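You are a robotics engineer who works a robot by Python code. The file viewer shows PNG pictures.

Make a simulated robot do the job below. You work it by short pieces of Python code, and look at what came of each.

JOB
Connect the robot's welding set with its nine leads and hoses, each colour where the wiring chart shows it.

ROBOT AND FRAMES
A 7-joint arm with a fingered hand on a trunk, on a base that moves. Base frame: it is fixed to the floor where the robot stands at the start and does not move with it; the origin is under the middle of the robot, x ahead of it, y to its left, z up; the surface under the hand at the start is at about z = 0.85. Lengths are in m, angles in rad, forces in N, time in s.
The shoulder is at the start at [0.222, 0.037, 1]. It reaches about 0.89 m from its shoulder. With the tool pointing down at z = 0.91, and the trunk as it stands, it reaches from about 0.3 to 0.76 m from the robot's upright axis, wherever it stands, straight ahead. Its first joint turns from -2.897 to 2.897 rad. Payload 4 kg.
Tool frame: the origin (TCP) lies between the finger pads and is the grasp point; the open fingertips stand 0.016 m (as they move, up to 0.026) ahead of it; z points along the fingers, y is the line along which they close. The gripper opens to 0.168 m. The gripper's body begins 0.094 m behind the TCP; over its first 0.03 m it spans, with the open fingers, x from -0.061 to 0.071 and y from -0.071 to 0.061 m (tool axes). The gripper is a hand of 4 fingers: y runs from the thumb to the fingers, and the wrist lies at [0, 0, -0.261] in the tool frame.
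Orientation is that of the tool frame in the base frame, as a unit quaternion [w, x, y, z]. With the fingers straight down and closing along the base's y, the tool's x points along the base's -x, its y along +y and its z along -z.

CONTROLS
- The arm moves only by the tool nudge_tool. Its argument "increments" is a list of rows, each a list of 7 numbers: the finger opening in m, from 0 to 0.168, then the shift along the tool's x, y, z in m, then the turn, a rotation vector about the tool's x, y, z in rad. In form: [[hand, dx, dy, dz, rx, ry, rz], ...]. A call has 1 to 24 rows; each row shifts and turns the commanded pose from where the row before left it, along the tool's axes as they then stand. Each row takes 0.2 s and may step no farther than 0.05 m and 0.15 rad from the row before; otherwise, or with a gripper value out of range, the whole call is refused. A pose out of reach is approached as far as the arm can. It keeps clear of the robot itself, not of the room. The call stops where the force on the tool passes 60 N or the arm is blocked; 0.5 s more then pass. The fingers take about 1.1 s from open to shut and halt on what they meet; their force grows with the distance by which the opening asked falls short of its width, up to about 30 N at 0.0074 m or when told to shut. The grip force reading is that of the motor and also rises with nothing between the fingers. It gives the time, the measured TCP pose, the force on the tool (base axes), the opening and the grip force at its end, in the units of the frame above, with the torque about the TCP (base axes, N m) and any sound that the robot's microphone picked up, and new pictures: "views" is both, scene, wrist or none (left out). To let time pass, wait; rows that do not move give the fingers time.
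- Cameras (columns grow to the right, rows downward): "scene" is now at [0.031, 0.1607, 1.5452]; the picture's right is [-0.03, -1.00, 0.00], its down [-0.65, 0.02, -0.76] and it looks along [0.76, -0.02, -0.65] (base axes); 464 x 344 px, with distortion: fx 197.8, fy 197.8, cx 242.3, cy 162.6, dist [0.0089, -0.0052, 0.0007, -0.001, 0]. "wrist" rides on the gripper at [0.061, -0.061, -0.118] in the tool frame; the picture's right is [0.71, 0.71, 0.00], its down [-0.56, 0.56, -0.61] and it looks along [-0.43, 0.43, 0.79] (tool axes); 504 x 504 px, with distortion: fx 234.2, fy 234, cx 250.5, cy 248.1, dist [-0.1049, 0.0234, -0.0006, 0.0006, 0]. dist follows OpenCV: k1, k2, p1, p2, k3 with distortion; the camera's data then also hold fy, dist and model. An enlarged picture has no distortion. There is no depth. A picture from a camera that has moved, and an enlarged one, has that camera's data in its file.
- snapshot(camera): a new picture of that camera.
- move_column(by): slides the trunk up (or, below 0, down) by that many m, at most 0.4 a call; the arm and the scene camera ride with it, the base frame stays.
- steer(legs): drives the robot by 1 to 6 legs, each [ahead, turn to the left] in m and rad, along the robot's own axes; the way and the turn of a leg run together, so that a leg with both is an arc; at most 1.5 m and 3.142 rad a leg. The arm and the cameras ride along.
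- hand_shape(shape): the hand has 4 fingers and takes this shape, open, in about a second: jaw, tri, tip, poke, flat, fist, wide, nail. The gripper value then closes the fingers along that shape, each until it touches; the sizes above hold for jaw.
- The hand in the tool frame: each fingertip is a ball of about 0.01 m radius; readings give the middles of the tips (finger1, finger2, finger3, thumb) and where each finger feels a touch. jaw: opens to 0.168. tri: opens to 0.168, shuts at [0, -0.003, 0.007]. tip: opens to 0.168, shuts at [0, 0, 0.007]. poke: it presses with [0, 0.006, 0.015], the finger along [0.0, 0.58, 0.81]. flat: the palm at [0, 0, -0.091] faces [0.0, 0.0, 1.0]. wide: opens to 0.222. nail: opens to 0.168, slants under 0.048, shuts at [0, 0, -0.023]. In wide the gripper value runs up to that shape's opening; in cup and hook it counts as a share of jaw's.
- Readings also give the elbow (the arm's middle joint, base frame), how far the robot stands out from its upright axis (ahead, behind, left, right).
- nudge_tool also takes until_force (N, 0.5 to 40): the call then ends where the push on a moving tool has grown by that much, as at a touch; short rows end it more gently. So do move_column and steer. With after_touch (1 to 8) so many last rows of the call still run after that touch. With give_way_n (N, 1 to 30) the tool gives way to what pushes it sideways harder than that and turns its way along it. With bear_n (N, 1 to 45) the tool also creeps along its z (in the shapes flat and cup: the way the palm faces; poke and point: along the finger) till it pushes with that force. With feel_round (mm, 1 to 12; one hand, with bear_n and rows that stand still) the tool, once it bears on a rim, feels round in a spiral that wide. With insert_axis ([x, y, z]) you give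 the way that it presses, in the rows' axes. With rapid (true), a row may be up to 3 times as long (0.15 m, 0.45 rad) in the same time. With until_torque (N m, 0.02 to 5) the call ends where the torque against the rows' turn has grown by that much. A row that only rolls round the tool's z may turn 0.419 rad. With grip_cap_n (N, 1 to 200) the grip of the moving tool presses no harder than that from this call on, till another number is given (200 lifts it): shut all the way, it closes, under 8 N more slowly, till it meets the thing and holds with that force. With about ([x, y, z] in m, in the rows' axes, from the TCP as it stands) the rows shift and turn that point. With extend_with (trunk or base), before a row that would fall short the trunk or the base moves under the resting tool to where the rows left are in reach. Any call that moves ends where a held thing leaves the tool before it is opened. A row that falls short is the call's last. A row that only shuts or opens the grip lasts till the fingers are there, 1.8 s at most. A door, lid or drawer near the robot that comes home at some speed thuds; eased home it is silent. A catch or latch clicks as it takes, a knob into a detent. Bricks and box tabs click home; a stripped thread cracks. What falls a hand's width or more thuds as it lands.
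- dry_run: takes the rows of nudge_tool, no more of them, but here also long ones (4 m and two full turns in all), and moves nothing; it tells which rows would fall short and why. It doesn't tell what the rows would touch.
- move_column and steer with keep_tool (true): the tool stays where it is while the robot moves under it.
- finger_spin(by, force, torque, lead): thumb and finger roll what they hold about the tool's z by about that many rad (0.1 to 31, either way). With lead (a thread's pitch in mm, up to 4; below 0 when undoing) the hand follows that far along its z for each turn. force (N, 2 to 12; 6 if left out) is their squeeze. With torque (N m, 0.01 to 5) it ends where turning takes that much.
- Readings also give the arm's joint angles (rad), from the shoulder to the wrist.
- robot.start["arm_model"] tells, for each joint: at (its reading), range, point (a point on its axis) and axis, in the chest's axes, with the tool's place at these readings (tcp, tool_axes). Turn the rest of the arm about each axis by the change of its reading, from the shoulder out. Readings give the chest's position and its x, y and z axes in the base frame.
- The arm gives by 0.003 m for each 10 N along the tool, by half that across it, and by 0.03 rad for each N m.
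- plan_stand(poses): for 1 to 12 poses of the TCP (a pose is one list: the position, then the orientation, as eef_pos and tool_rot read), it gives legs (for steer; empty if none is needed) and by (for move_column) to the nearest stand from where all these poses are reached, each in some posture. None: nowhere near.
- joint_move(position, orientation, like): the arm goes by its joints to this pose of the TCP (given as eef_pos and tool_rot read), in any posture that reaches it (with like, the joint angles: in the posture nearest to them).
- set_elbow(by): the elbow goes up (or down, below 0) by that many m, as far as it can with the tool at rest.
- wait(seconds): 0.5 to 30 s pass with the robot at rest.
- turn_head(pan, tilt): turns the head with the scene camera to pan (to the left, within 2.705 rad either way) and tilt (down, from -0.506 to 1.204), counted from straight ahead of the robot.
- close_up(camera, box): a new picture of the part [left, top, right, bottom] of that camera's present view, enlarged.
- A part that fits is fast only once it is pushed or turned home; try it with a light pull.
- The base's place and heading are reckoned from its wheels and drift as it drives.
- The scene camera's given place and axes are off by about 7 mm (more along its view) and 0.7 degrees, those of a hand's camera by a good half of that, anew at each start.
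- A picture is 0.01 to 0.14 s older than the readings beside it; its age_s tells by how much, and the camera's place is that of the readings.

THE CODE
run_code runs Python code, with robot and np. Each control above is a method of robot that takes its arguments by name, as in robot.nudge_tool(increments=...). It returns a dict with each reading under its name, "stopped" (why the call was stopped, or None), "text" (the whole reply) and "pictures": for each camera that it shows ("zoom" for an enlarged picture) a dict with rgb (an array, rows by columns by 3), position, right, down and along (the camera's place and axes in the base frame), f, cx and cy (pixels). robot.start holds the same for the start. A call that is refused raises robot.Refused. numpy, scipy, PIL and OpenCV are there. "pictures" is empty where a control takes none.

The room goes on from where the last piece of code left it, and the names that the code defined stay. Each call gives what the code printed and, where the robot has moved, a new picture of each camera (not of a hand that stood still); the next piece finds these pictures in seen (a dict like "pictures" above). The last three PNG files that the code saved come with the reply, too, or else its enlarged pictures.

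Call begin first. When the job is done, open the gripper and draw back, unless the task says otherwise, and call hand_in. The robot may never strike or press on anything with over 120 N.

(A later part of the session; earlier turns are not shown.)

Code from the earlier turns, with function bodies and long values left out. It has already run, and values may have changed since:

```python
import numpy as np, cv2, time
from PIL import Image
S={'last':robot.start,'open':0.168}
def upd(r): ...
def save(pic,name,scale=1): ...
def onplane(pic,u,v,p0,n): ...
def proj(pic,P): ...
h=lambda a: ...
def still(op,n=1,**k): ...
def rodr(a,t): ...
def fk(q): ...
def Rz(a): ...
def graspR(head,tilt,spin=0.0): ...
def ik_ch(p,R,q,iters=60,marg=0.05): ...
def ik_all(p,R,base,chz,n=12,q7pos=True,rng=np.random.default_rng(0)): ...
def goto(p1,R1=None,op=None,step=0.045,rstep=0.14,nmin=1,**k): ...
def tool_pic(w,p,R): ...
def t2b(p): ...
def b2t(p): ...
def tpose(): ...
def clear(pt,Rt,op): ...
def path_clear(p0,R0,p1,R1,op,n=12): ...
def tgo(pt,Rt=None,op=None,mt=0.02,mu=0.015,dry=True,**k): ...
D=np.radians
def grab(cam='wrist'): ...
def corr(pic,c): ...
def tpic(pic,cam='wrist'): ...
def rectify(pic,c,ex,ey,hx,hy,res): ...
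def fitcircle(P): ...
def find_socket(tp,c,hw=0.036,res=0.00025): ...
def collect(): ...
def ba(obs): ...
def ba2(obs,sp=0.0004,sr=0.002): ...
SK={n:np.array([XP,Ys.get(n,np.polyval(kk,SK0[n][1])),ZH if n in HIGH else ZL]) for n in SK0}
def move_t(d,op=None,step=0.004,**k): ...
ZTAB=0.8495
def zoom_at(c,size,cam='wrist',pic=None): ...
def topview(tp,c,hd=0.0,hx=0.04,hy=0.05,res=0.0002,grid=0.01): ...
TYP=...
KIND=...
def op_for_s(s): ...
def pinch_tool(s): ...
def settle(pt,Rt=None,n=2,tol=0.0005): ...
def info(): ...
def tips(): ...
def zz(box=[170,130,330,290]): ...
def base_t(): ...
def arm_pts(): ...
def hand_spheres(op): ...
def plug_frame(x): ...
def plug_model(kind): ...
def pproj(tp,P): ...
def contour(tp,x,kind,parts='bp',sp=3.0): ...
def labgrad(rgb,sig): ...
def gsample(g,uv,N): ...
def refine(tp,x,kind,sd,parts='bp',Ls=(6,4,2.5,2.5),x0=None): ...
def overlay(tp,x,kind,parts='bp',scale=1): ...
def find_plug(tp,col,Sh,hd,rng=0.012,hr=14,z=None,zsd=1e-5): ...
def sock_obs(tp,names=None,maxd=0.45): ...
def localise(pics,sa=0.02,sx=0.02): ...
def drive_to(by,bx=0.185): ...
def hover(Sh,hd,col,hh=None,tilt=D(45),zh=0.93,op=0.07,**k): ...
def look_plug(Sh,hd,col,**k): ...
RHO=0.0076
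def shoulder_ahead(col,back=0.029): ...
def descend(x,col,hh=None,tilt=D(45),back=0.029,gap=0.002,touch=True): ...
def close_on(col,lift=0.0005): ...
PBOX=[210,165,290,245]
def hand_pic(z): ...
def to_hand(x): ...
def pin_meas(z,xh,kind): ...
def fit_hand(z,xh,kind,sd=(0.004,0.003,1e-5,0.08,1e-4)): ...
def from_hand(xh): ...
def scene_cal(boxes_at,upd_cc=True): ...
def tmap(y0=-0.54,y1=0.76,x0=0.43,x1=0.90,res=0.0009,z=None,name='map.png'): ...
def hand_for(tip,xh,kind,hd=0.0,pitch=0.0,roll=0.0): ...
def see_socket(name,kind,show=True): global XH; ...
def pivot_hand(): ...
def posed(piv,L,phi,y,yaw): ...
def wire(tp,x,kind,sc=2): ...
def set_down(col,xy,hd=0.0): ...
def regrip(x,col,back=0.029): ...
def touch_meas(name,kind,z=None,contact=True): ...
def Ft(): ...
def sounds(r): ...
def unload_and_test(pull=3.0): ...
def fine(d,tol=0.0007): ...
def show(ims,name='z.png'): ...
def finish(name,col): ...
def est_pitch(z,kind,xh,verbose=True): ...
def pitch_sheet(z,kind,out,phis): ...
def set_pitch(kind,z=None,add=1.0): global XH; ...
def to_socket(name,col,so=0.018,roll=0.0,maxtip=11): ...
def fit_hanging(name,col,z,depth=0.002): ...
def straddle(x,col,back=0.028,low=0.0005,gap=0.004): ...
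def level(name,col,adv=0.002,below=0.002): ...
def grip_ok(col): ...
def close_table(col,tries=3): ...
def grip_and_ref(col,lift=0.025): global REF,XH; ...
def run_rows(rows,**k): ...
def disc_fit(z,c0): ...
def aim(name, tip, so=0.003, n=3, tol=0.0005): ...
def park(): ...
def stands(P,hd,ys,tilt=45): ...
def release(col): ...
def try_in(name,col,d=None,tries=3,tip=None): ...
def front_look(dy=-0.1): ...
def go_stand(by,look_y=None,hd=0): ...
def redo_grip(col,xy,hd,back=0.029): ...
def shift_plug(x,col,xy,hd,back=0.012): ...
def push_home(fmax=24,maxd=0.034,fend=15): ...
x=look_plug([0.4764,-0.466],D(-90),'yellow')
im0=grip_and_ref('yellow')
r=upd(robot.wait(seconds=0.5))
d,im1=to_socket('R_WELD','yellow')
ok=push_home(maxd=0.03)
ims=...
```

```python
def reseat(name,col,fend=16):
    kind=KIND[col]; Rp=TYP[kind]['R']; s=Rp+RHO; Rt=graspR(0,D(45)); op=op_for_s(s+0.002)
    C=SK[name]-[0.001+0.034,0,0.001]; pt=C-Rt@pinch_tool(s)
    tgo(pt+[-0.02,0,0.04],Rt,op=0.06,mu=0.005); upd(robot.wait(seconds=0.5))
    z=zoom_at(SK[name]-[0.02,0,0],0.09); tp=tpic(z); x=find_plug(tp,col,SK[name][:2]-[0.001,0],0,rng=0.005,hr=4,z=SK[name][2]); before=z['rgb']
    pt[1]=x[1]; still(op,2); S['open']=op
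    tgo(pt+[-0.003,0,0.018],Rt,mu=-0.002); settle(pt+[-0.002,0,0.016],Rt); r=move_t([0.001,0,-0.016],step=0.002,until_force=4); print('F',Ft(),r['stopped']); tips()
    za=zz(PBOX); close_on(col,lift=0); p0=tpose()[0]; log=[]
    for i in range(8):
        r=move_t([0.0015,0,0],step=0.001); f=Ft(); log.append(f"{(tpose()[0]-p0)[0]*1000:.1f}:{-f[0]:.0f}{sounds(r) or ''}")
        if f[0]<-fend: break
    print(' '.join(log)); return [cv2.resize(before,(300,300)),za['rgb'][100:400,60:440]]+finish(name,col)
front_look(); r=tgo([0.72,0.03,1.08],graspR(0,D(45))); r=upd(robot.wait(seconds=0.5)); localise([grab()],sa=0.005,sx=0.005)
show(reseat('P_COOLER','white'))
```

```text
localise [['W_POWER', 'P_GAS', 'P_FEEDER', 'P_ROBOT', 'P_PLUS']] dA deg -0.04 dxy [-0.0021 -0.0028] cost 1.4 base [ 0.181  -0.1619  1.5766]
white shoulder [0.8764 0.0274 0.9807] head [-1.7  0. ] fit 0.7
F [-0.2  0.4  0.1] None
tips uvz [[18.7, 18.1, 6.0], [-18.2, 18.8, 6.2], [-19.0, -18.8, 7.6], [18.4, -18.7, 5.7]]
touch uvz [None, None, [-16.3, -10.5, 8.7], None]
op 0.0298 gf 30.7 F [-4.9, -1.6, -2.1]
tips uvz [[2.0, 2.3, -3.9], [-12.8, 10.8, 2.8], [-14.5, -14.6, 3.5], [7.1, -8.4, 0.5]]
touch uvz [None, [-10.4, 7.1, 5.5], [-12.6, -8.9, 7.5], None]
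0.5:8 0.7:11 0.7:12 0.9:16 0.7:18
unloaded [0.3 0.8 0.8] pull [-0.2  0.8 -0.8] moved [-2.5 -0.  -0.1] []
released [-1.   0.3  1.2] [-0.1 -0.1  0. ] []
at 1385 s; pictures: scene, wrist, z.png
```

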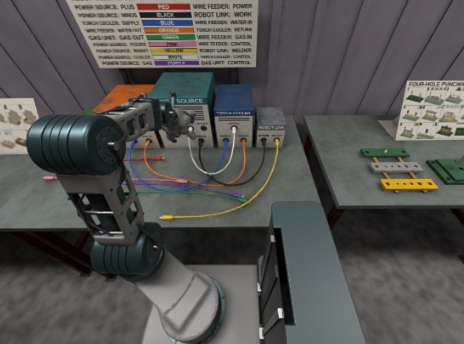

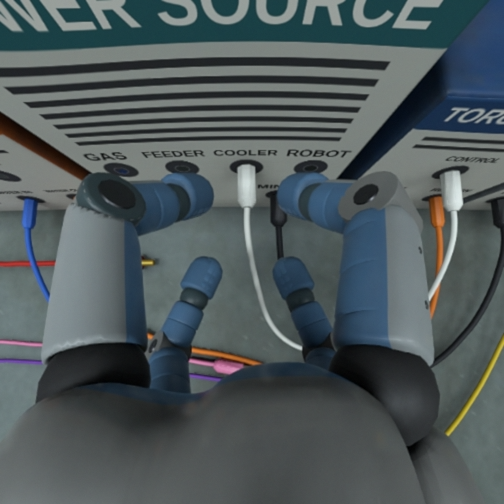

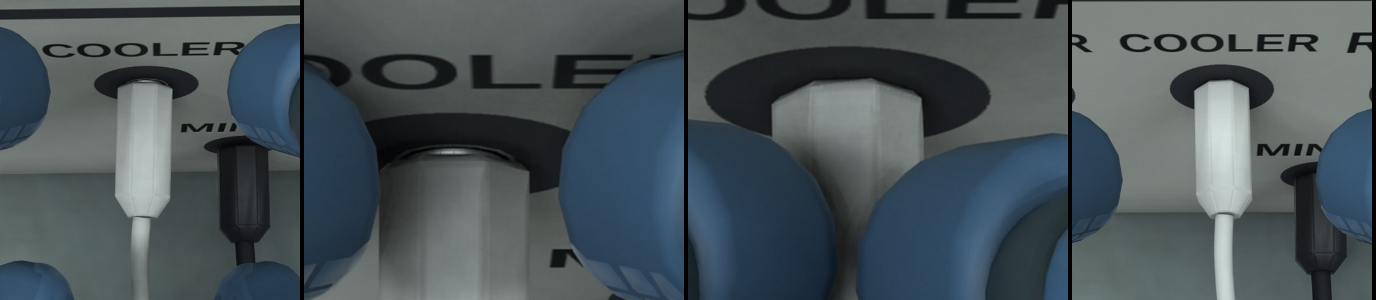

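```python
r=tgo([0.70,0.03,1.08],op=0.07); go_stand(-0.33,-0.08,hd=10)
r=tgo([0.52,0.05,1.03],graspR(D(70),D(45))); x=hover([0.473,0.085],D(90),'yellow',rng=0.018); info()
```

```text
base [ 0.1921 -0.322   1.5936] None
localise [['P_GAS', 'P_FEEDER', 'P_ROBOT']] dA deg -0.01 dxy [0.0014 0.0032] cost 0.1 base [ 0.1908 -0.3252  1.5938]
yellow shoulder [0.4698 0.0836 0.8578] head [92.4 -0. ] fit 0.83
tcp [0.4712 0.0626 0.9308] F [-0.5847  0.1346  1.2   ] op 0.0698 gf 0.0 q [0.452, 1.44, 0.093, 2.567, -0.913, 0.546, 0.958]
at 1393 s; pictures: scene, wrist, z.png
```

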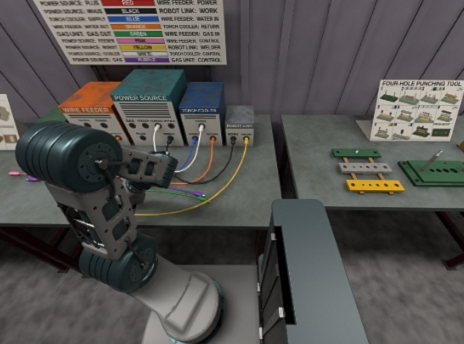

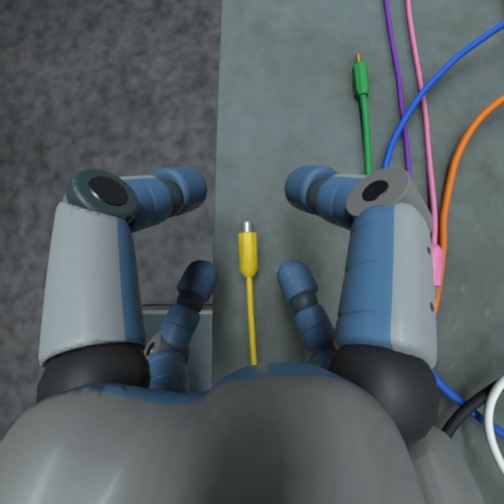

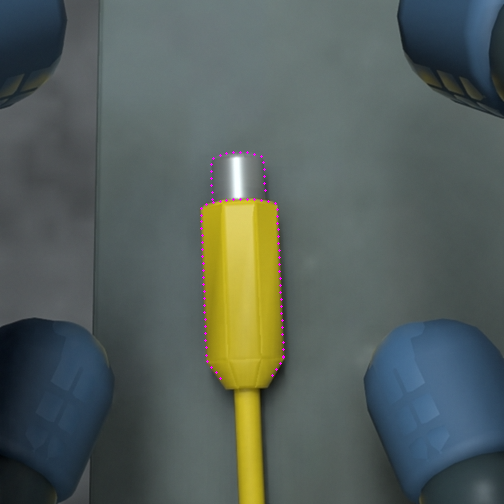

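```python
r=upd(robot.steer(legs=[[0,-0.03],[-0.08,0]],keep_tool=True)); print(base_t(),r['stopped']); x=hover(x[:2],x[3],'yellow'); info()
x2=descend(x,'yellow'); im0=grip_and_ref('yellow'); info()
r=tgo([0.50,0.06,0.97],graspR(D(75),D(45)),step=0.015,rstep=0.08); r=tgo([0.62,0.02,1.01],graspR(D(35),D(45)),step=0.015,rstep=0.08); r=tgo([0.76,-0.03,1.02],graspR(D(0),D(45)),step=0.015,rstep=0.08); r=upd(robot.wait(seconds=0.5)); localise([grab()],sa=0.004); tips()
d,im1=to_socket('P_ROBOT','yellow'); ims=try_in('P_ROBOT','yellow',d); show([im0,im1]+ims); tips()
```

```text
[ 0.1863 -0.4037  1.5618] None
yellow shoulder [0.472  0.0845 0.8578] head [92.4 -0. ] fit 0.83
tcp [0.4715 0.0608 0.9297] F [-0.2777  0.577   0.3   ] op 0.0698 gf 0.1 q [0.276, 1.269, 0.218, 2.429, -0.859, 0.358, 1.133]
refit 0.8 lat -1.4 fw -1.3
pinch height 0.0111
tips uvz [[19.2, 18.6, 6.6], [-18.7, 19.1, 6.8], [-18.9, -18.5, 6.7], [18.8, -18.4, 7.4]]
touch uvz [None, None, [-22.3, -14.2, 17.5], None]
grip try 0 g1 0.1 dz 0.2 op 0.025 gf 29.8 F [ 0.  -0.3 -0.2] ok True
tips uvz [[3.0, 3.7, -2.3], [-14.4, 14.2, 5.0], [-14.4, -13.7, 6.1], [7.9, -7.4, 0.5]]
touch uvz [None, [-15.6, 8.2, 7.2], [-15.0, -8.5, 7.2], None]
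in hand [ 0.0267 -0.0001 -0.0172  0.0172 -0.    ] 0.72 pivot [-0.0053 -0.0003 -0.0154]
tcp [0.4708 0.0606 0.9018] F [-0.4718 -0.7123 -0.6   ] op 0.025 gf 29.9 q [0.168, 1.393, 0.38, 2.372, -0.834, 0.3, 1.038]
localise [['P_GAS', 'P_FEEDER', 'P_ROBOT', 'P_PLUS']] dA deg 0.03 dxy [0.0003 0.0022] cost 0.5 base [ 0.1858 -0.4054  1.5612]
tips uvz [[3.0, 3.7, -2.3], [-14.4, 14.2, 5.0], [-12.1, -12.1, 4.6], [7.9, -7.4, 0.5]]
touch uvz [None, [-16.1, 9.4, 6.6], [-13.9, -7.1, 6.5], None]
pitch 4.0 score 5.5 XH [ 0.027  -0.0012 -0.0158 -0.0106  0.0698]
fit 0.58 XH [ 0.027  -0.0014 -0.0158 -0.0227  0.0698] | ring r 0.01608 sock-map [0.0938 0.1045 0.    ] sock-tip mm [18.9157 -0.9336  1.235 ] yaw,pitch [-0.5 -0.3]
   aim 1.0 [ 6.1  0.3 -3.2]
   aim 0.99 [2.4 0.3 0.3]
disc 0.97 sock-map [-1.4  0.8  0.6] pinfit 0.46 | hole-tip (model) [-2.  -0.3  3.8] (if touching) [ 0.  -0.1 -3.1] tip z in hand if touching -8.3 model -15.0
  try 0 stopped True pin shortened -1.5 F [-1.3  0.1  0.1]
   aim 1.0 [ 4.2 -0.  -3.5]
   aim 0.94 [ 3.  -0.1  0.3]
disc 1.0 sock-map [-0.6 -0.3  1. ] pinfit 0.58 | hole-tip (model) [-0.3 -0.4  7.3] (if touching) [ 0.  -0.4  6.1] tip z in hand if touching -13.9 model -15.0
  try 1 stopped True pin shortened -0.0 F [-1.4 -0.5  0. ]
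   aim 0.96 [1.8 2.5 6.3]
   aim 0.9 [ 3.7  0.2 -0.6]
disc 0.93 sock-map [-1.1 -0.9  0.5] pinfit 0.47 | hole-tip (model) [-1.  -0.3  0.7] (if touching) [-0.  -0.4 -3. ] tip z in hand if touching -11.4 model -15.0
  try 2 stopped True pin shortened 1.8 F [ 0.5  0.2 -0.1]
ENTERED?
tips uvz [[3.0, 3.7, -2.3], [-15.1, 15.7, 7.8], [-10.2, -9.5, 4.4], [7.9, -7.4, 0.5]]
touch uvz [None, [-16.5, 10.0, 7.1], [-12.9, -6.0, 6.6], None]
at 1466 s; pictures: scene, wrist, z.png
```

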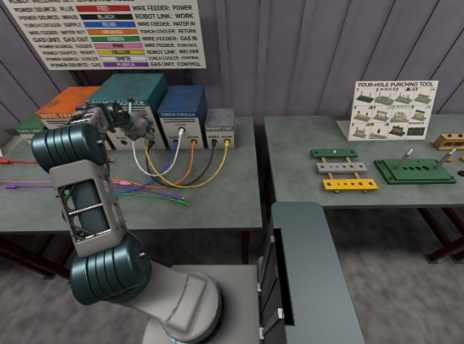

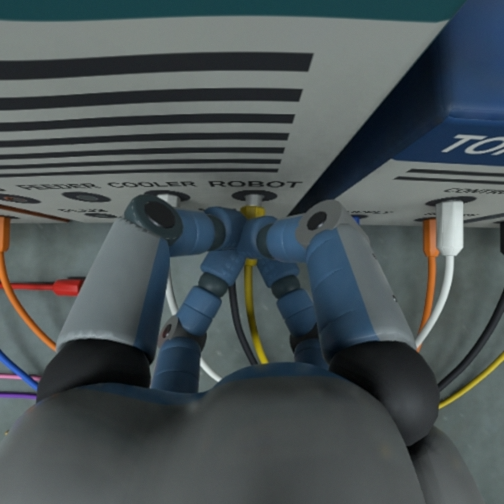

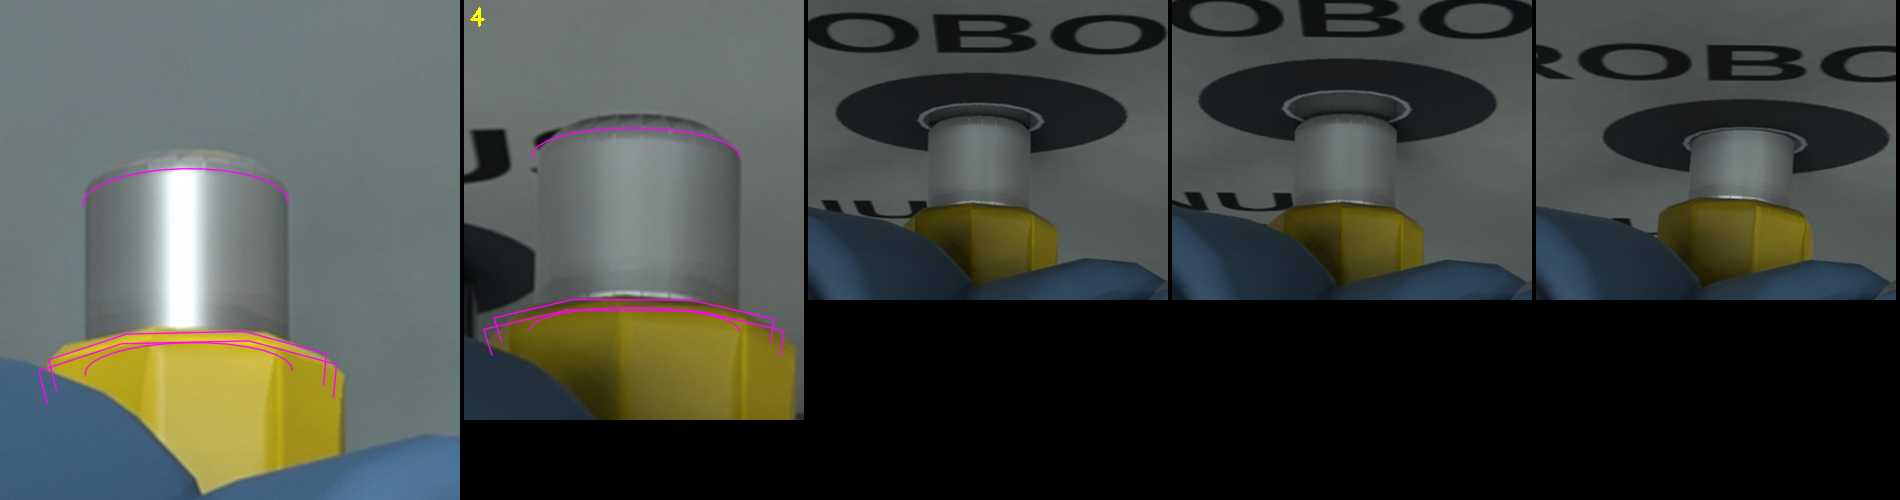

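```python
ok=push_home(maxd=0.03); tips()
if ok: show(finish('P_ROBOT','yellow'),'h.png'); park(); drive_to(0.2); tmap()
else: save(zz(PBOX),'z.png')
```

```text
push 0.2:2 3.6:5 4.1:6 3.3:8 3.8:10 5.4:15 5.1:16 5.6:19 9.4:19*SNAP F [-18.6  -1.    1.2] snap True
tips uvz [[3.0, 3.7, -2.3], [-15.1, 15.7, 7.8], [-10.2, -10.0, 3.0], [7.9, -7.4, 0.5]]
touch uvz [None, [-16.6, 11.0, 8.3], [-12.7, -5.2, 6.3], None]
unloaded [-1.   1.9 -0.8] pull [0.7 0.7 0.6] moved [-0.3 -0.2 -0.1] []
released [0.5 0.4 0.5] [ 0.   0.5 -0.1] []
base [0.1856 0.186  1.5682] None
at 1495 s; pictures: scene, wrist, h.png, map.png
```

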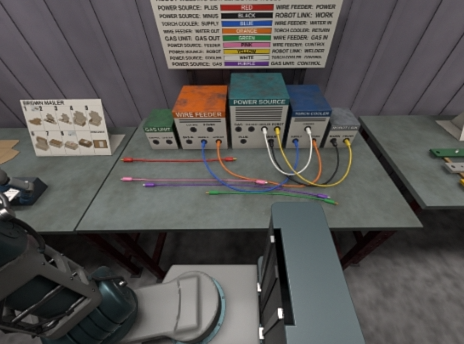

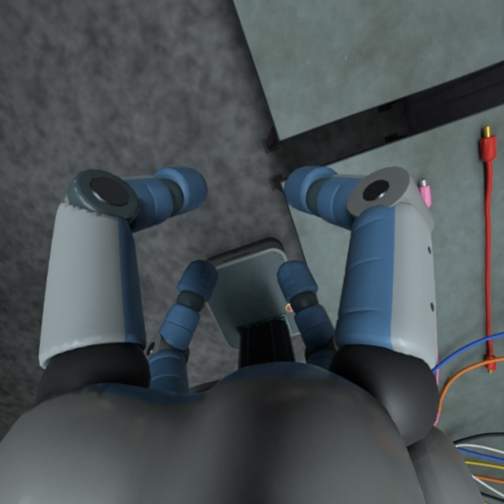

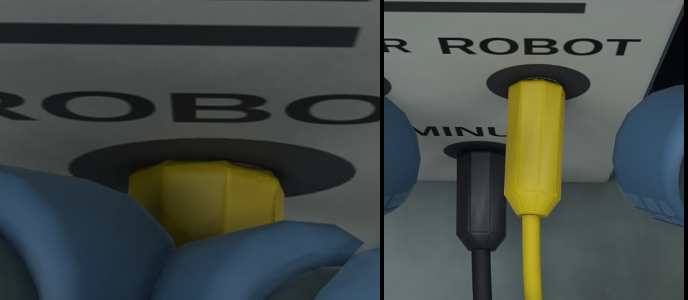

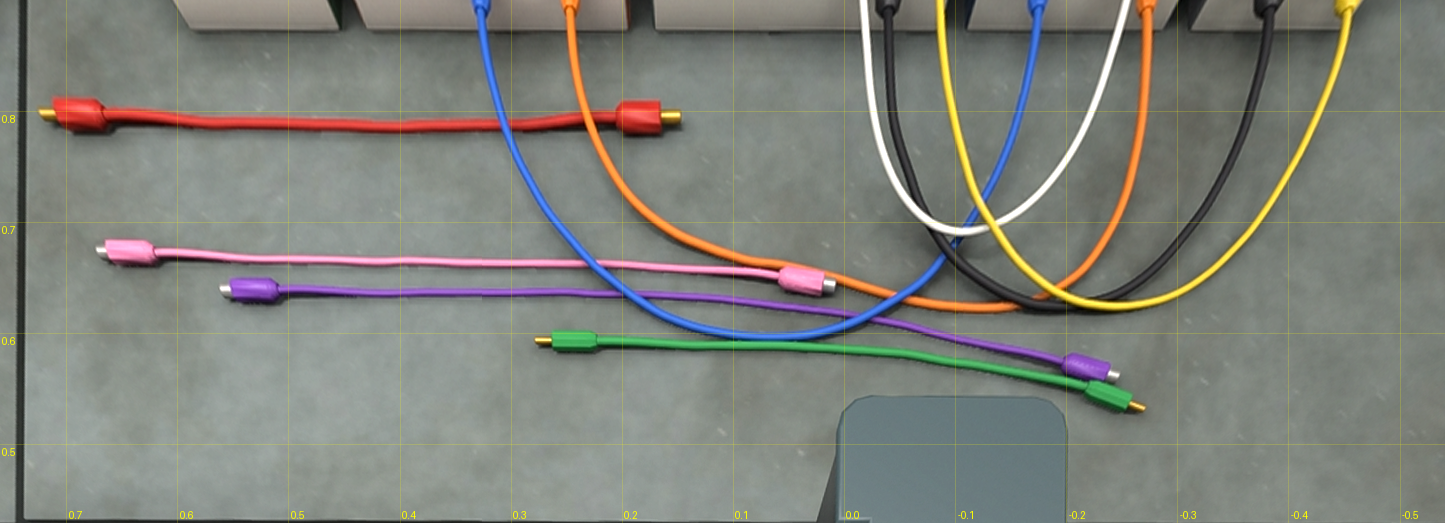

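```python
stands([0.80,0.69,0.878],88,[0.25,0.35,0.45,0.55])
go_stand(0.42,0.45,hd=0)
r=tgo([0.76,0.62,1.06],graspR(D(60),D(45))); x=hover([0.80,0.715],D(88),'red',zh=0.94,rng=0.016); info()
```

```text
by 0.25 7 (0.62, array([ 1.83, -0.63,  1.17,  0.87, -0.85,  0.53,  1.86]))
 by 0.35 6 (0.56, array([ 1.82, -0.42,  0.99,  1.23, -0.9 ,  0.49,  1.61]))
 by 0.45 8 (0.48, array([ 1.97, -0.4 ,  0.98,  1.27, -0.99,  0.56,  1.51]))
 by 0.55 5 (0.35, array([ 2.04, -0.26,  1.02,  1.21, -1.12,  0.69,  1.46]))
base [0.1866 0.4108 1.5722] None
localise [['G_CTRL', 'G_OUT', 'W_CTRL', 'W_POWER', 'W_GAS']] dA deg -0.07 dxy [-0.0056 -0.0187] cost 7.0 base [0.1923 0.4284 1.5734]
red shoulder [0.7958 0.715  0.8596] head [89.4 -0. ] fit 0.97
tcp [0.7997 0.692  0.9414] F [-0.1949  0.0447 -0.1   ] op 0.0689 gf 0.1 q [1.134, 0.71, 0.913, 1.204, -1.257, 0.761, 1.587]
at 1506 s; pictures: scene, wrist, z.png
```

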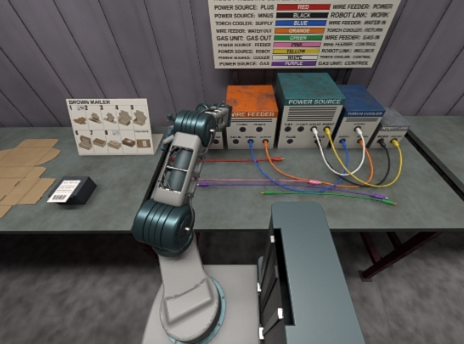

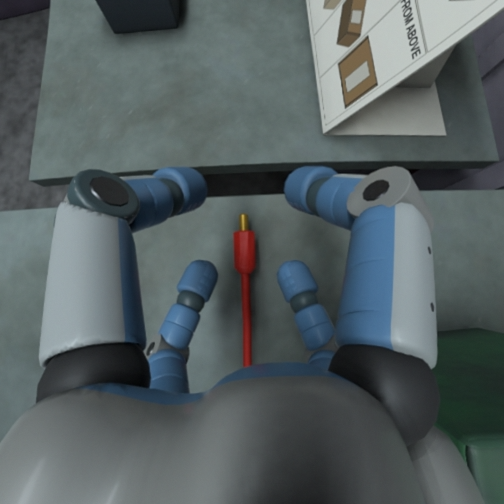

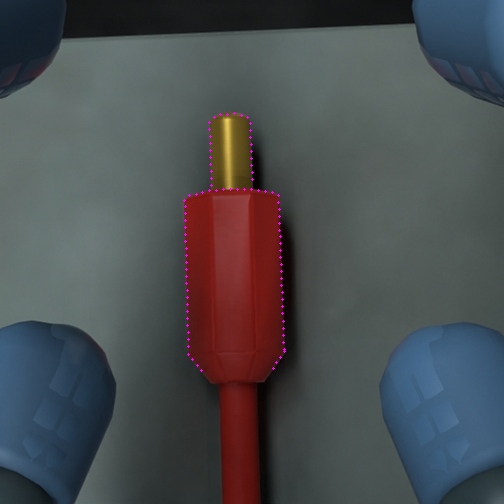

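```python
x2=descend(x,'red'); im0=grip_and_ref('red')
r=tgo([0.74,0.80,0.94],graspR(D(90),D(45)),step=0.015); r=tgo([0.70,0.88,1.02],graspR(D(90),D(50)),step=0.015); r=tgo([0.68,0.86,1.16],graspR(D(85),D(60)),step=0.015,rstep=0.05); info(); tips()
tmap(y0=-0.1,y1=0.9)
```

```text
refit 0.98 lat -1.7 fw -0.7
pinch height 0.0117
tips uvz [[20.9, 20.6, 6.0], [-19.7, 20.0, 6.6], [-19.2, -20.1, 6.4], [19.8, -20.4, 7.4]]
touch uvz [None, None, [-25.0, -16.5, 18.3], None]
grip try 0 g1 0.0 dz -0.7 op 0.0287 gf 29.3 F [ 0.  -0.1 -0.5] ok True
tips uvz [[3.2, 3.5, -3.6], [-16.5, 16.8, 6.0], [-16.3, -14.8, 5.9], [8.7, -9.0, -0.3]]
touch uvz [None, [-16.8, 10.6, 6.0], [-15.1, -10.6, 6.0], None]
in hand [ 0.026  -0.0015 -0.0185 -0.0247 -0.    ] 0.93 pivot [-0.007  -0.0008 -0.0157]
tcp [0.6821 0.8607 1.1609] F [ 0.1502 -0.2397 -0.7   ] op 0.0287 gf 30.1 q [1.014, 0.602, 0.255, 1.632, -1.354, 0.489, 2.0]
tips uvz [[3.2, 3.5, -3.6], [-16.5, 16.8, 6.0], [-16.3, -14.8, 5.9], [8.7, -9.0, -0.3]]
touch uvz [None, [-15.9, 10.4, 6.1], [-15.1, -9.5, 6.5], None]
at 1539 s; pictures: scene, wrist, map.png
```

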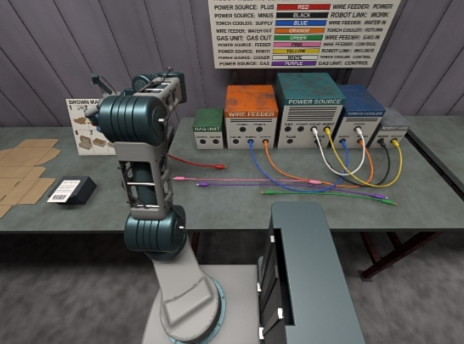

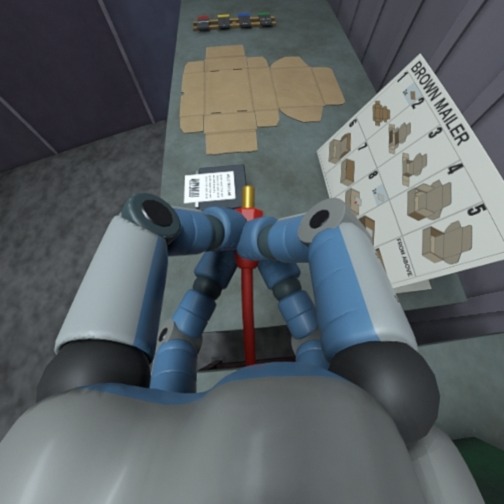

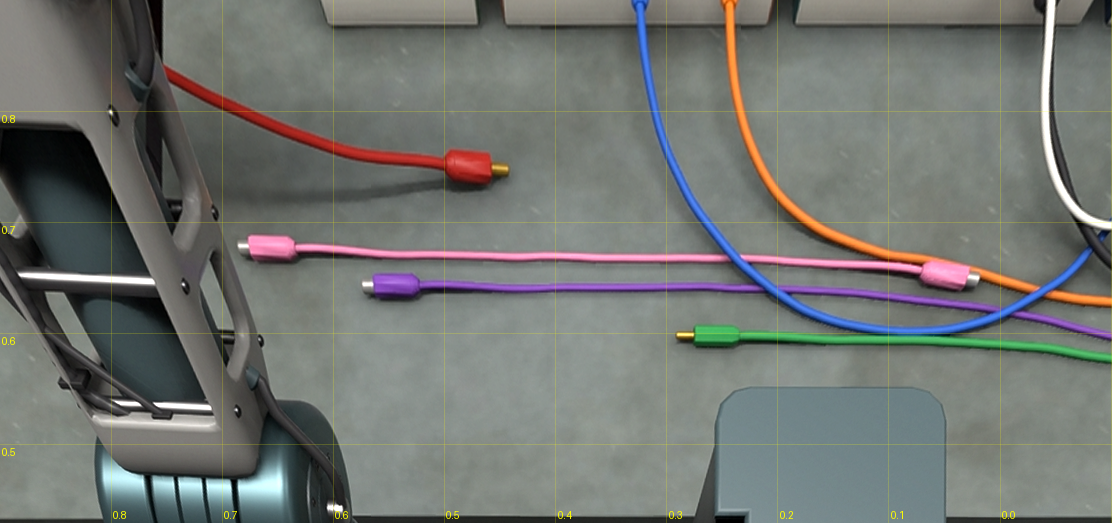

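```python
r=tgo([0.63,0.76,1.27],graspR(D(80),D(65)),step=0.015,rstep=0.05)
r=upd(robot.steer(legs=[[-0.28,0]],keep_tool=True)); print(base_t(),r['stopped'])
r=tgo([0.56,0.64,1.29],graspR(D(70),D(65)),step=0.015,rstep=0.05); s1=grab('scene')
r=tgo([0.56,0.50,1.29],graspR(D(60),D(60)),step=0.015,rstep=0.05); info()
r=upd(robot.steer(legs=[[-0.15,0]],keep_tool=True)); print(base_t(),r['stopped'])
r=tgo([0.64,0.36,1.27],graspR(D(45),D(58)),step=0.015,rstep=0.05); info(); tips()
```

```text
[0.1911 0.1537 1.5744] None
tcp [0.5594 0.5012 1.2919] F [ 0.8548 -0.2988 -0.8   ] op 0.0286 gf 30.2 q [1.566, -0.304, -0.639, 1.934, -0.881, 0.717, 2.602]
[0.1897 0.0114 1.5674] None
tcp [0.6411 0.3609 1.2719] F [ 0.6072 -0.0367 -0.7   ] op 0.0286 gf 30.4 q [1.271, -0.047, -0.576, 1.97, -0.494, 0.712, 2.452]
tips uvz [[3.1, 2.8, -4.2], [-16.5, 16.8, 6.0], [-16.3, -14.8, 5.9], [8.7, -9.0, -0.3]]
touch uvz [None, [-16.3, 10.3, 6.2], [-15.3, -9.6, 5.6], None]
at 1565 s; pictures: scene, wrist
```

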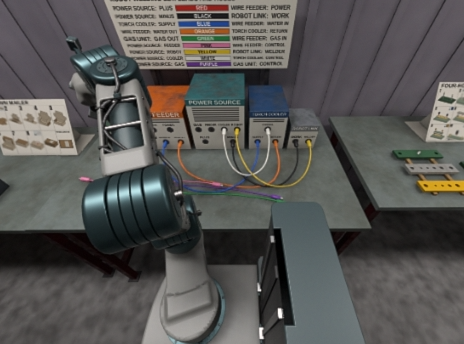

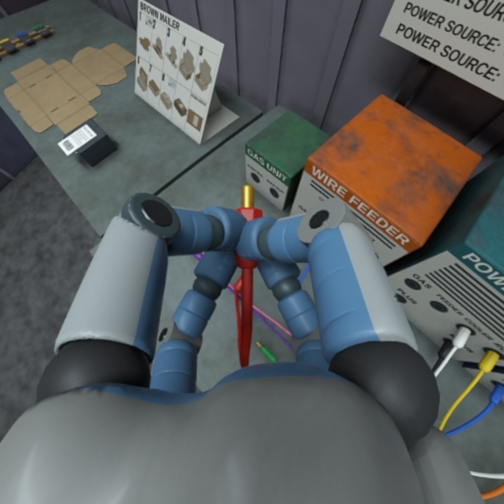

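```python
r=tgo([0.70,0.22,1.18],graspR(D(25),D(52)),step=0.015,rstep=0.05); r=tgo([0.74,0.12,1.06],graspR(D(0),D(45)),step=0.015,rstep=0.05); info()
r=upd(robot.wait(seconds=0.5)); localise([grab()],sa=0.006); im=set_pitch('power'); show([im])
```

```text
tcp [0.7397 0.1169 1.0616] F [ 0.3228 -0.3819 -1.9   ] op 0.0286 gf 29.6 q [1.285, 0.267, -0.4, 2.436, 0.019, 0.319, 2.365]
localise [['W_CTRL', 'W_POWER', 'P_GAS', 'P_FEEDER', 'P_PLUS']] dA deg 0.13 dxy [0.0035 0.0091] cost 0.3 base [0.1858 0.004  1.5651]
pitch 2.0 score 6.4 XH [ 0.0263 -0.0011 -0.0179 -0.0093  0.0349]
at 1576 s; pictures: scene, wrist, z.png
```

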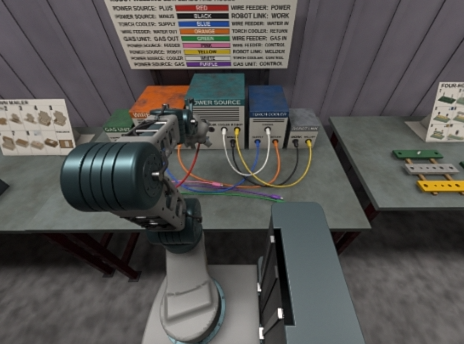

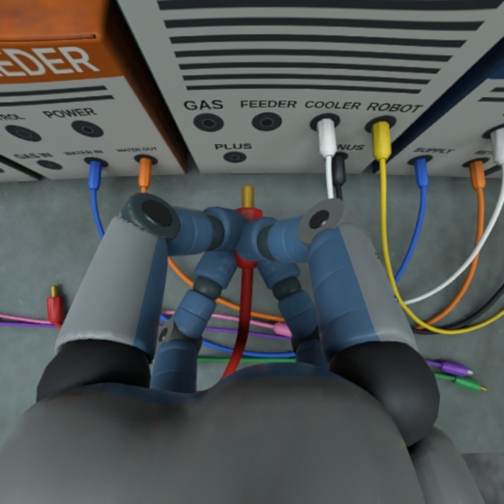

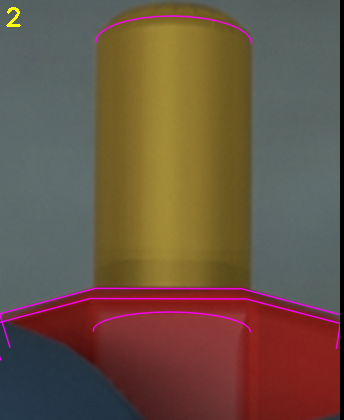

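```python
r=tgo([0.77,0.127,0.95],graspR(0,D(45)),step=0.015)
d,im1=to_socket('P_PLUS','red'); ims=try_in('P_PLUS','red',d); show([im1]+ims); tips()
```

```text
pitch 2.0 score 5.5 XH [ 0.0262 -0.0011 -0.0179 -0.0084  0.0349]
fit 0.85 XH [ 0.026  -0.0011 -0.0179 -0.0082  0.0349] | ring r 0.0161 sock-map [1.45   0.3866 0.    ] sock-tip mm [18.0764  0.2917 -0.8214] yaw,pitch [-0.  0.]
   aim 1.0 [ 6.3 -0.2 -4.5]
   aim 1.0 [3.2 0.5 0.6]
disc 1.0 sock-map [ 0.2  0.6 -0.6] pinfit 0.99 | hole-tip (model) [-0.8 -0.2  4.2] (if touching) [-0.  -0.2  2.1] tip z in hand if touching -15.2 model -17.3
  try 0 stopped True pin shortened 0.4 F [-0.6  0.5 -0.3]
   aim 1.0 [2.6 0.1 1.7]
   aim 1.0 [ 2.3  0.2 -0. ]
disc 1.0 sock-map [ 0.4 -0.1  0.9] pinfit 0.88 | hole-tip (model) [-1.2  0.1  2.3] (if touching) [-0.   0.2 -1.2] tip z in hand if touching -13.8 model -17.3
  try 1 stopped True pin shortened 1.2 F [-1.1  0.2  0.1]
ENTERED?
tips uvz [[3.1, 2.8, -4.2], [-16.5, 16.8, 6.0], [-16.3, -14.8, 5.9], [8.7, -9.0, -0.3]]
touch uvz [None, [-14.9, 10.3, 5.9], [-15.3, -9.5, 5.7], None]
at 1608 s; pictures: scene, wrist, z.png
```

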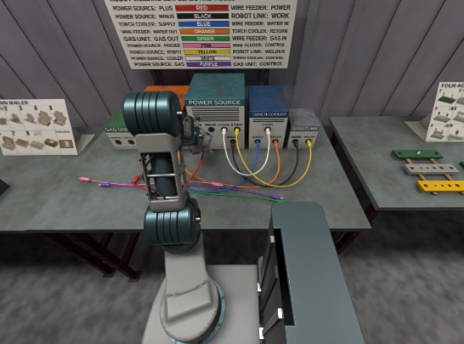

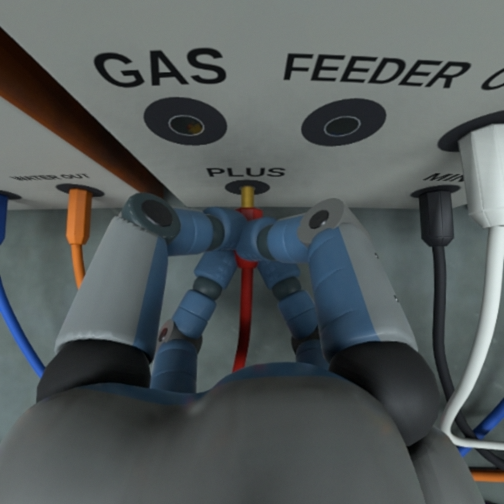

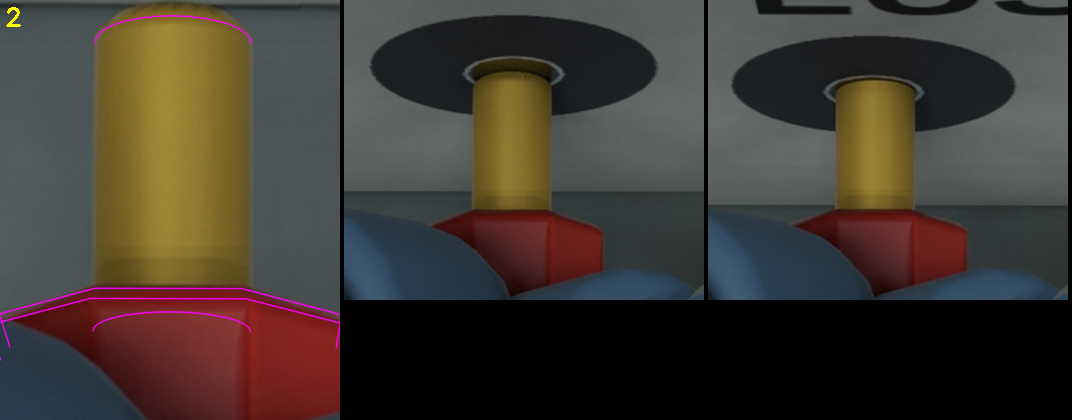

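```python
ok=push_home(maxd=0.042,fmax=26)
if ok: show(finish('P_PLUS','red'),'h.png'); park(); drive_to(0.17); tmap(y0=-0.3,y1=0.75,res=0.0008)
else: save(zz(PBOX),'z.png')
```

```text
push 0.2:2 1.7:3 4.2:4 3.9:6 8.0:3 9.9:6 10.5:8 11.5:10 10.7:13 11.3:15 13.2:18 17.9:13*SNAP 18.0:18 F [-17.5  -2.4   1.9] snap True
unloaded [1.1 0.6 0.2] pull [0.3 0.3 0.6] moved [-0.1 -0.2 -0.1] []
released [-0.1  0.2  1.2] [ 0.3 -0.6  0.2] []
base [0.1941 0.1653 1.5821] None
at 1640 s; pictures: scene, wrist, h.png, map.png
```

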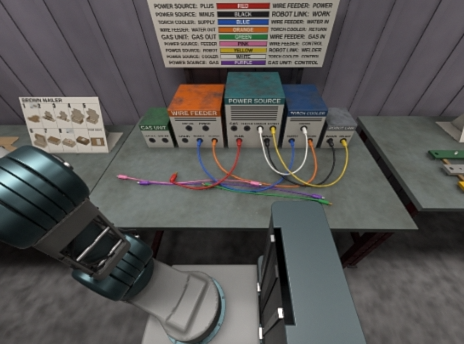

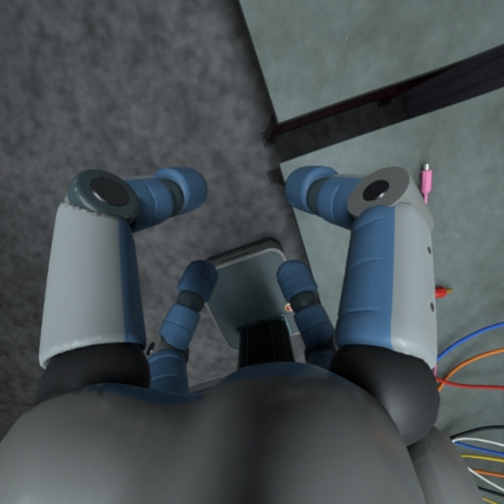

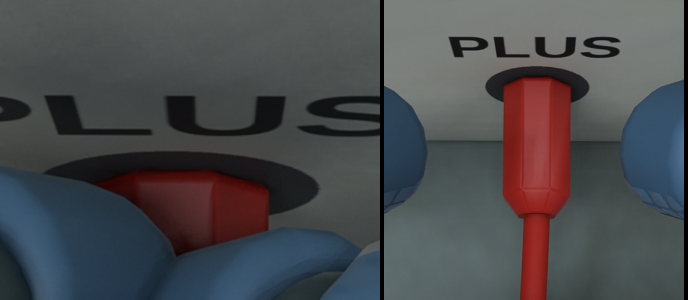

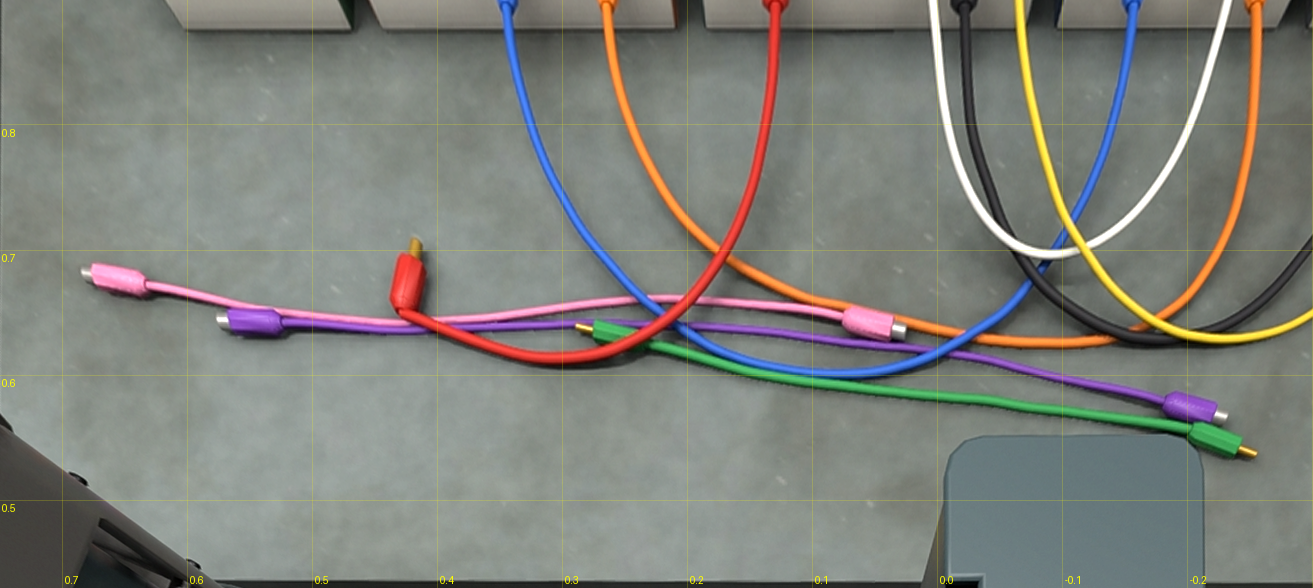

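```python
front_look(); r=tgo([0.70,0.40,1.08],graspR(0,D(52))); r=upd(robot.wait(seconds=0.5)); localise([grab()])
x=hover([0.692,0.42],D(-9),'red',zh=0.94,rng=0.016); im=np.array(Image.open('z.png'))
x=shift_plug(x,'red',[0.765,0.41],D(10)); show([im,np.array(Image.open('z.png'))])
```

```text
localise [['G_CTRL', 'W_CTRL', 'W_POWER', 'W_GAS', 'P_GAS', 'P_FEEDER']] dA deg 0.13 dxy [-0.0002 -0.0026] cost 5.2 base [0.1938 0.1692 1.5798]
red shoulder [0.6838 0.4189 0.8596] head [-11.3  -0. ] fit 0.93
refit 0.67 lat 0.5 fw 1.6
pinch height 0.0116
tips uvz [[20.0, 20.2, 6.7], [-19.7, 20.4, 6.4], [-19.7, -21.1, 6.2], [19.9, -20.9, 6.9]]
op 0.0207 gf 15.1 F [-0.3, -0.1, 0.4]
tips uvz [[5.0, 4.5, 1.0], [-15.5, 15.8, 7.0], [-17.0, -16.8, 7.0], [7.6, -7.5, 3.0]]
touch uvz [None, [-15.7, 10.2, 6.9], [-16.3, -10.5, 6.9], None]
z 0.8793
tips uvz [[12.3, 12.9, 7.2], [-16.1, 16.1, 7.7], [-16.5, -16.3, 8.1], [12.9, -12.9, 5.7]]
touch uvz [None, [-15.6, 9.8, 7.7], [-16.6, -10.4, 7.4], None]
tips uvz [[20.7, 20.3, 7.8], [-16.8, 16.1, 3.6], [-17.0, -16.6, 3.4], [20.6, -20.4, 5.8]]
touch uvz [None, [-16.8, 11.2, 3.6], [-16.5, -10.5, 4.4], None]
red shoulder [0.759  0.4081 0.8596] head [-14.2   0. ] fit 0.1
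at 1670 s; pictures: scene, wrist, z.png
```

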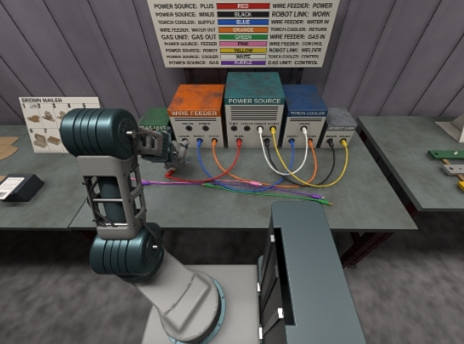

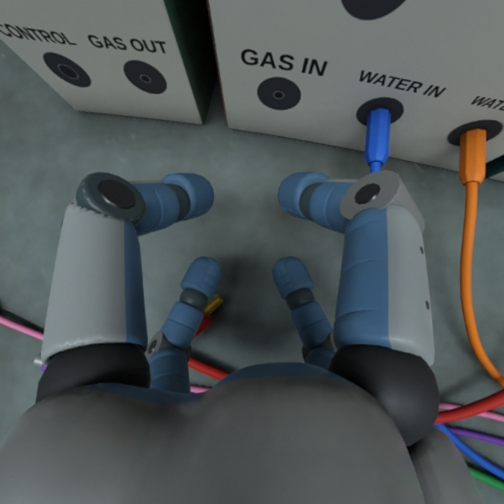

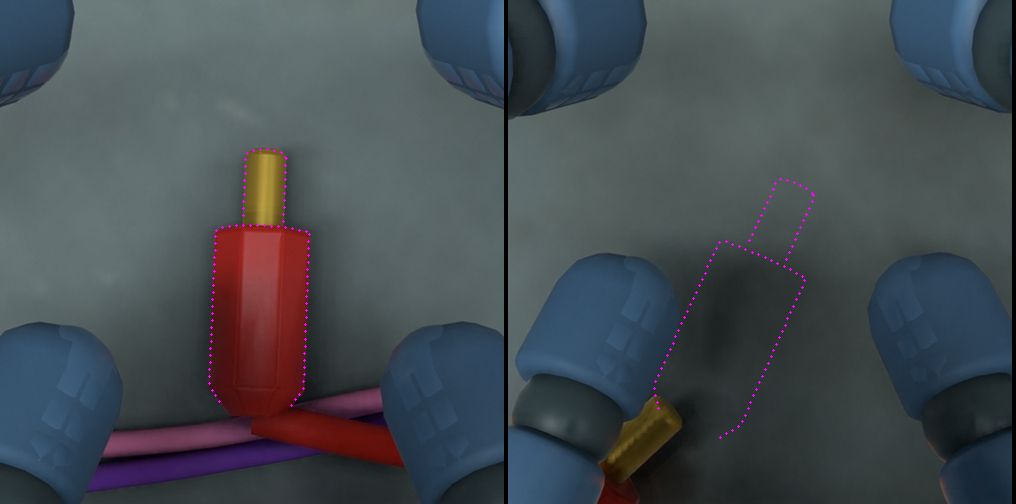

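```python
r=tgo([0.72,0.42,0.99],graspR(D(-15),D(45)),op=0.07); r=upd(robot.wait(seconds=0.5)); tips()
c=[0.70,0.43,ZTAB+0.01]; z=zoom_at(c,0.16); Image.fromarray(topview(tpic(z),c,0,0.07,0.06,0.0003,0.01)).save('z.png')
```

```text
tips uvz [[31.9, 31.2, 7.6], [-31.5, 30.5, 7.2], [-30.8, -31.8, 5.6], [31.7, -30.8, 5.6]]
at 1672 s; pictures: scene, wrist, z.png
```

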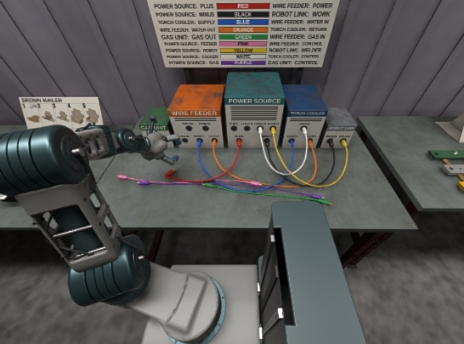

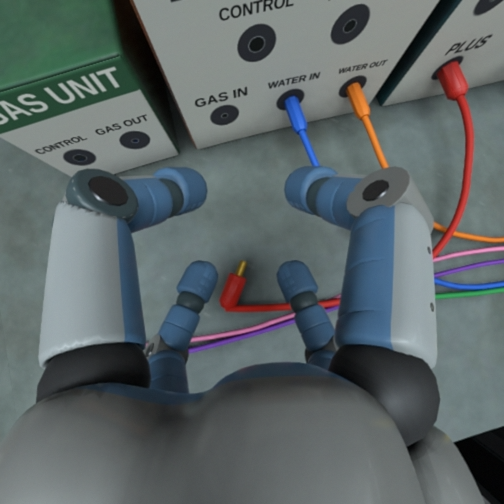

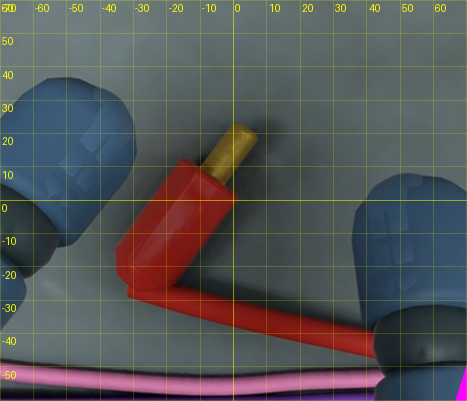

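```python
def set_down(col,xy,hd=0.0):
    Rt=graspR(hd,D(45)); Rp=TYP[KIND[col]]['R']
    tgo([xy[0],xy[1],ZTAB+0.045],Rt,mt=0.003,step=0.015)
    r=move_t([0,0,-0.022],step=0.002,until_force=2.5); print('z',tpose()[0][2])
    op=op_for_s(Rp+RHO+0.002); move_t([0,0,0.0015]); move_t([0,0,0.002],op=op); r=still(op,2); S['open']=op; tips()
x=hover([0.706,0.4375],D(-35),'red',zh=0.94); im=np.array(Image.open('z.png'))
descend(x,'red',back=0.011); close_on('red'); move_t([0,0,0.015],step=0.005)
r=tgo([0.72,0.455,0.90],graspR(D(15),D(45)),step=0.012,rstep=0.08,mt=0.003); r=tgo([0.735,0.46,0.90],graspR(D(65),D(45)),step=0.012,rstep=0.08,mt=0.003)
set_down('red',[0.735,0.46],D(65)); move_t([0,0,0.035],step=0.006); r=still(0.06,1); S['open']=0.06
x=look_plug([0.738,0.466],D(65),'red',hr=24); show([im,np.array(Image.open('z.png'))])
```

```text
red shoulder [0.7069 0.4369 0.8596] head [-36.8  -0. ] fit 0.9
refit 0.7 lat -2.8 fw -1.0
pinch height 0.0157
tips uvz [[20.4, 20.9, 7.1], [-19.0, 20.2, 6.2], [-20.4, -20.3, 7.0], [20.4, -21.0, 7.1]]
op 0.0222 gf 20.1 F [0.2, 0.2, 2.9]
tips uvz [[4.9, 4.1, 0.1], [-14.2, 13.8, 6.3], [-14.8, -14.2, 6.6], [7.6, -8.1, 2.5]]
touch uvz [None, [-16.3, 9.5, 10.0], [-16.5, -9.3, 7.9], None]
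z 0.889
tips uvz [[20.9, 20.6, 5.6], [-21.0, 20.7, 7.0], [-20.2, -19.6, 6.8], [20.9, -20.4, 7.2]]
touch uvz [None, None, [-27.7, -15.6, 8.8], None]
red shoulder [0.7469 0.4625 0.8596] head [76.9  0. ] fit 0.11
at 1704 s; pictures: scene, wrist, z.png
```

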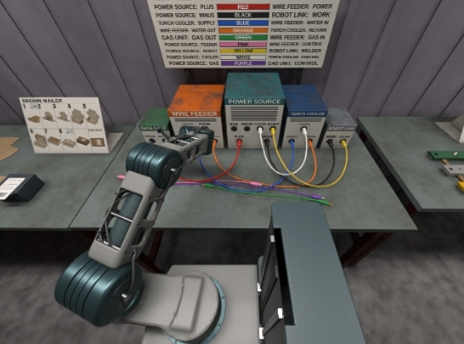

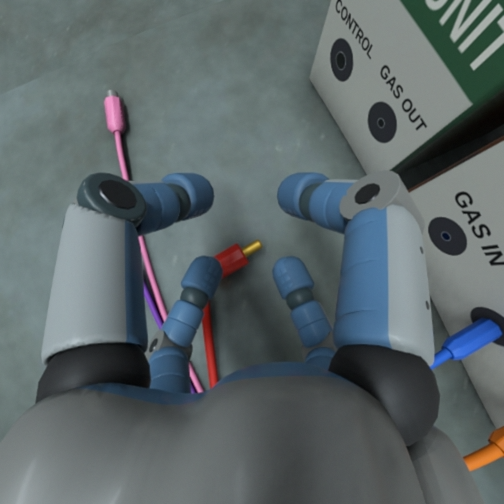

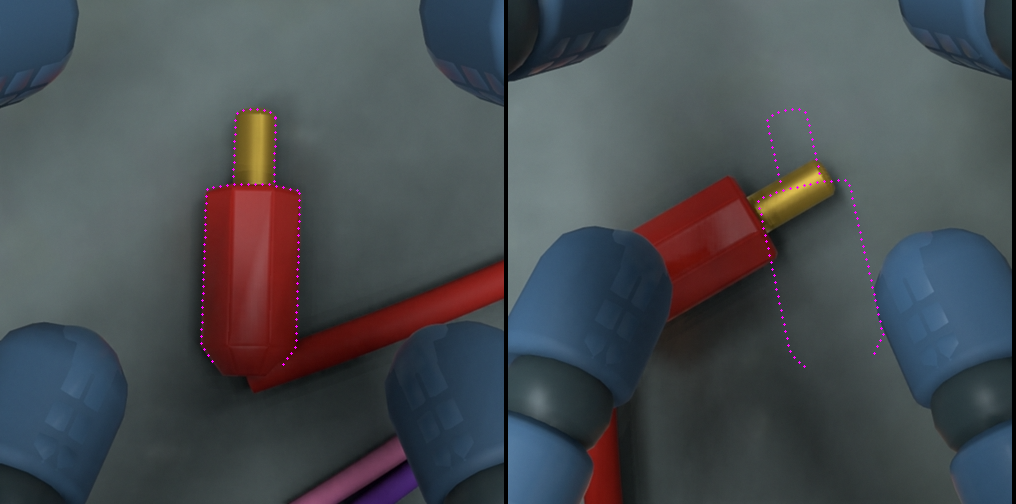

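```python
r=tgo([0.72,0.46,0.96],graspR(D(30),D(45)),op=0.07); x=hover([0.732,0.464],D(3),'red',zh=0.94,rng=0.016); im=np.array(Image.open('z.png'))
x2=descend(x,'red',back=0.026); show([im,zz([170,160,330,320])['rgb']])
```

```text
red shoulder [0.734  0.4623 0.8596] head [ 5. -0.] fit 0.99
refit 0.67 lat 0.7 fw -0.6
pinch height 0.0134
tips uvz [[19.8, 19.7, 6.0], [-20.2, 19.3, 6.8], [-19.9, -20.4, 6.9], [19.5, -19.4, 5.8]]
at 1714 s; pictures: scene, wrist, z.png
```

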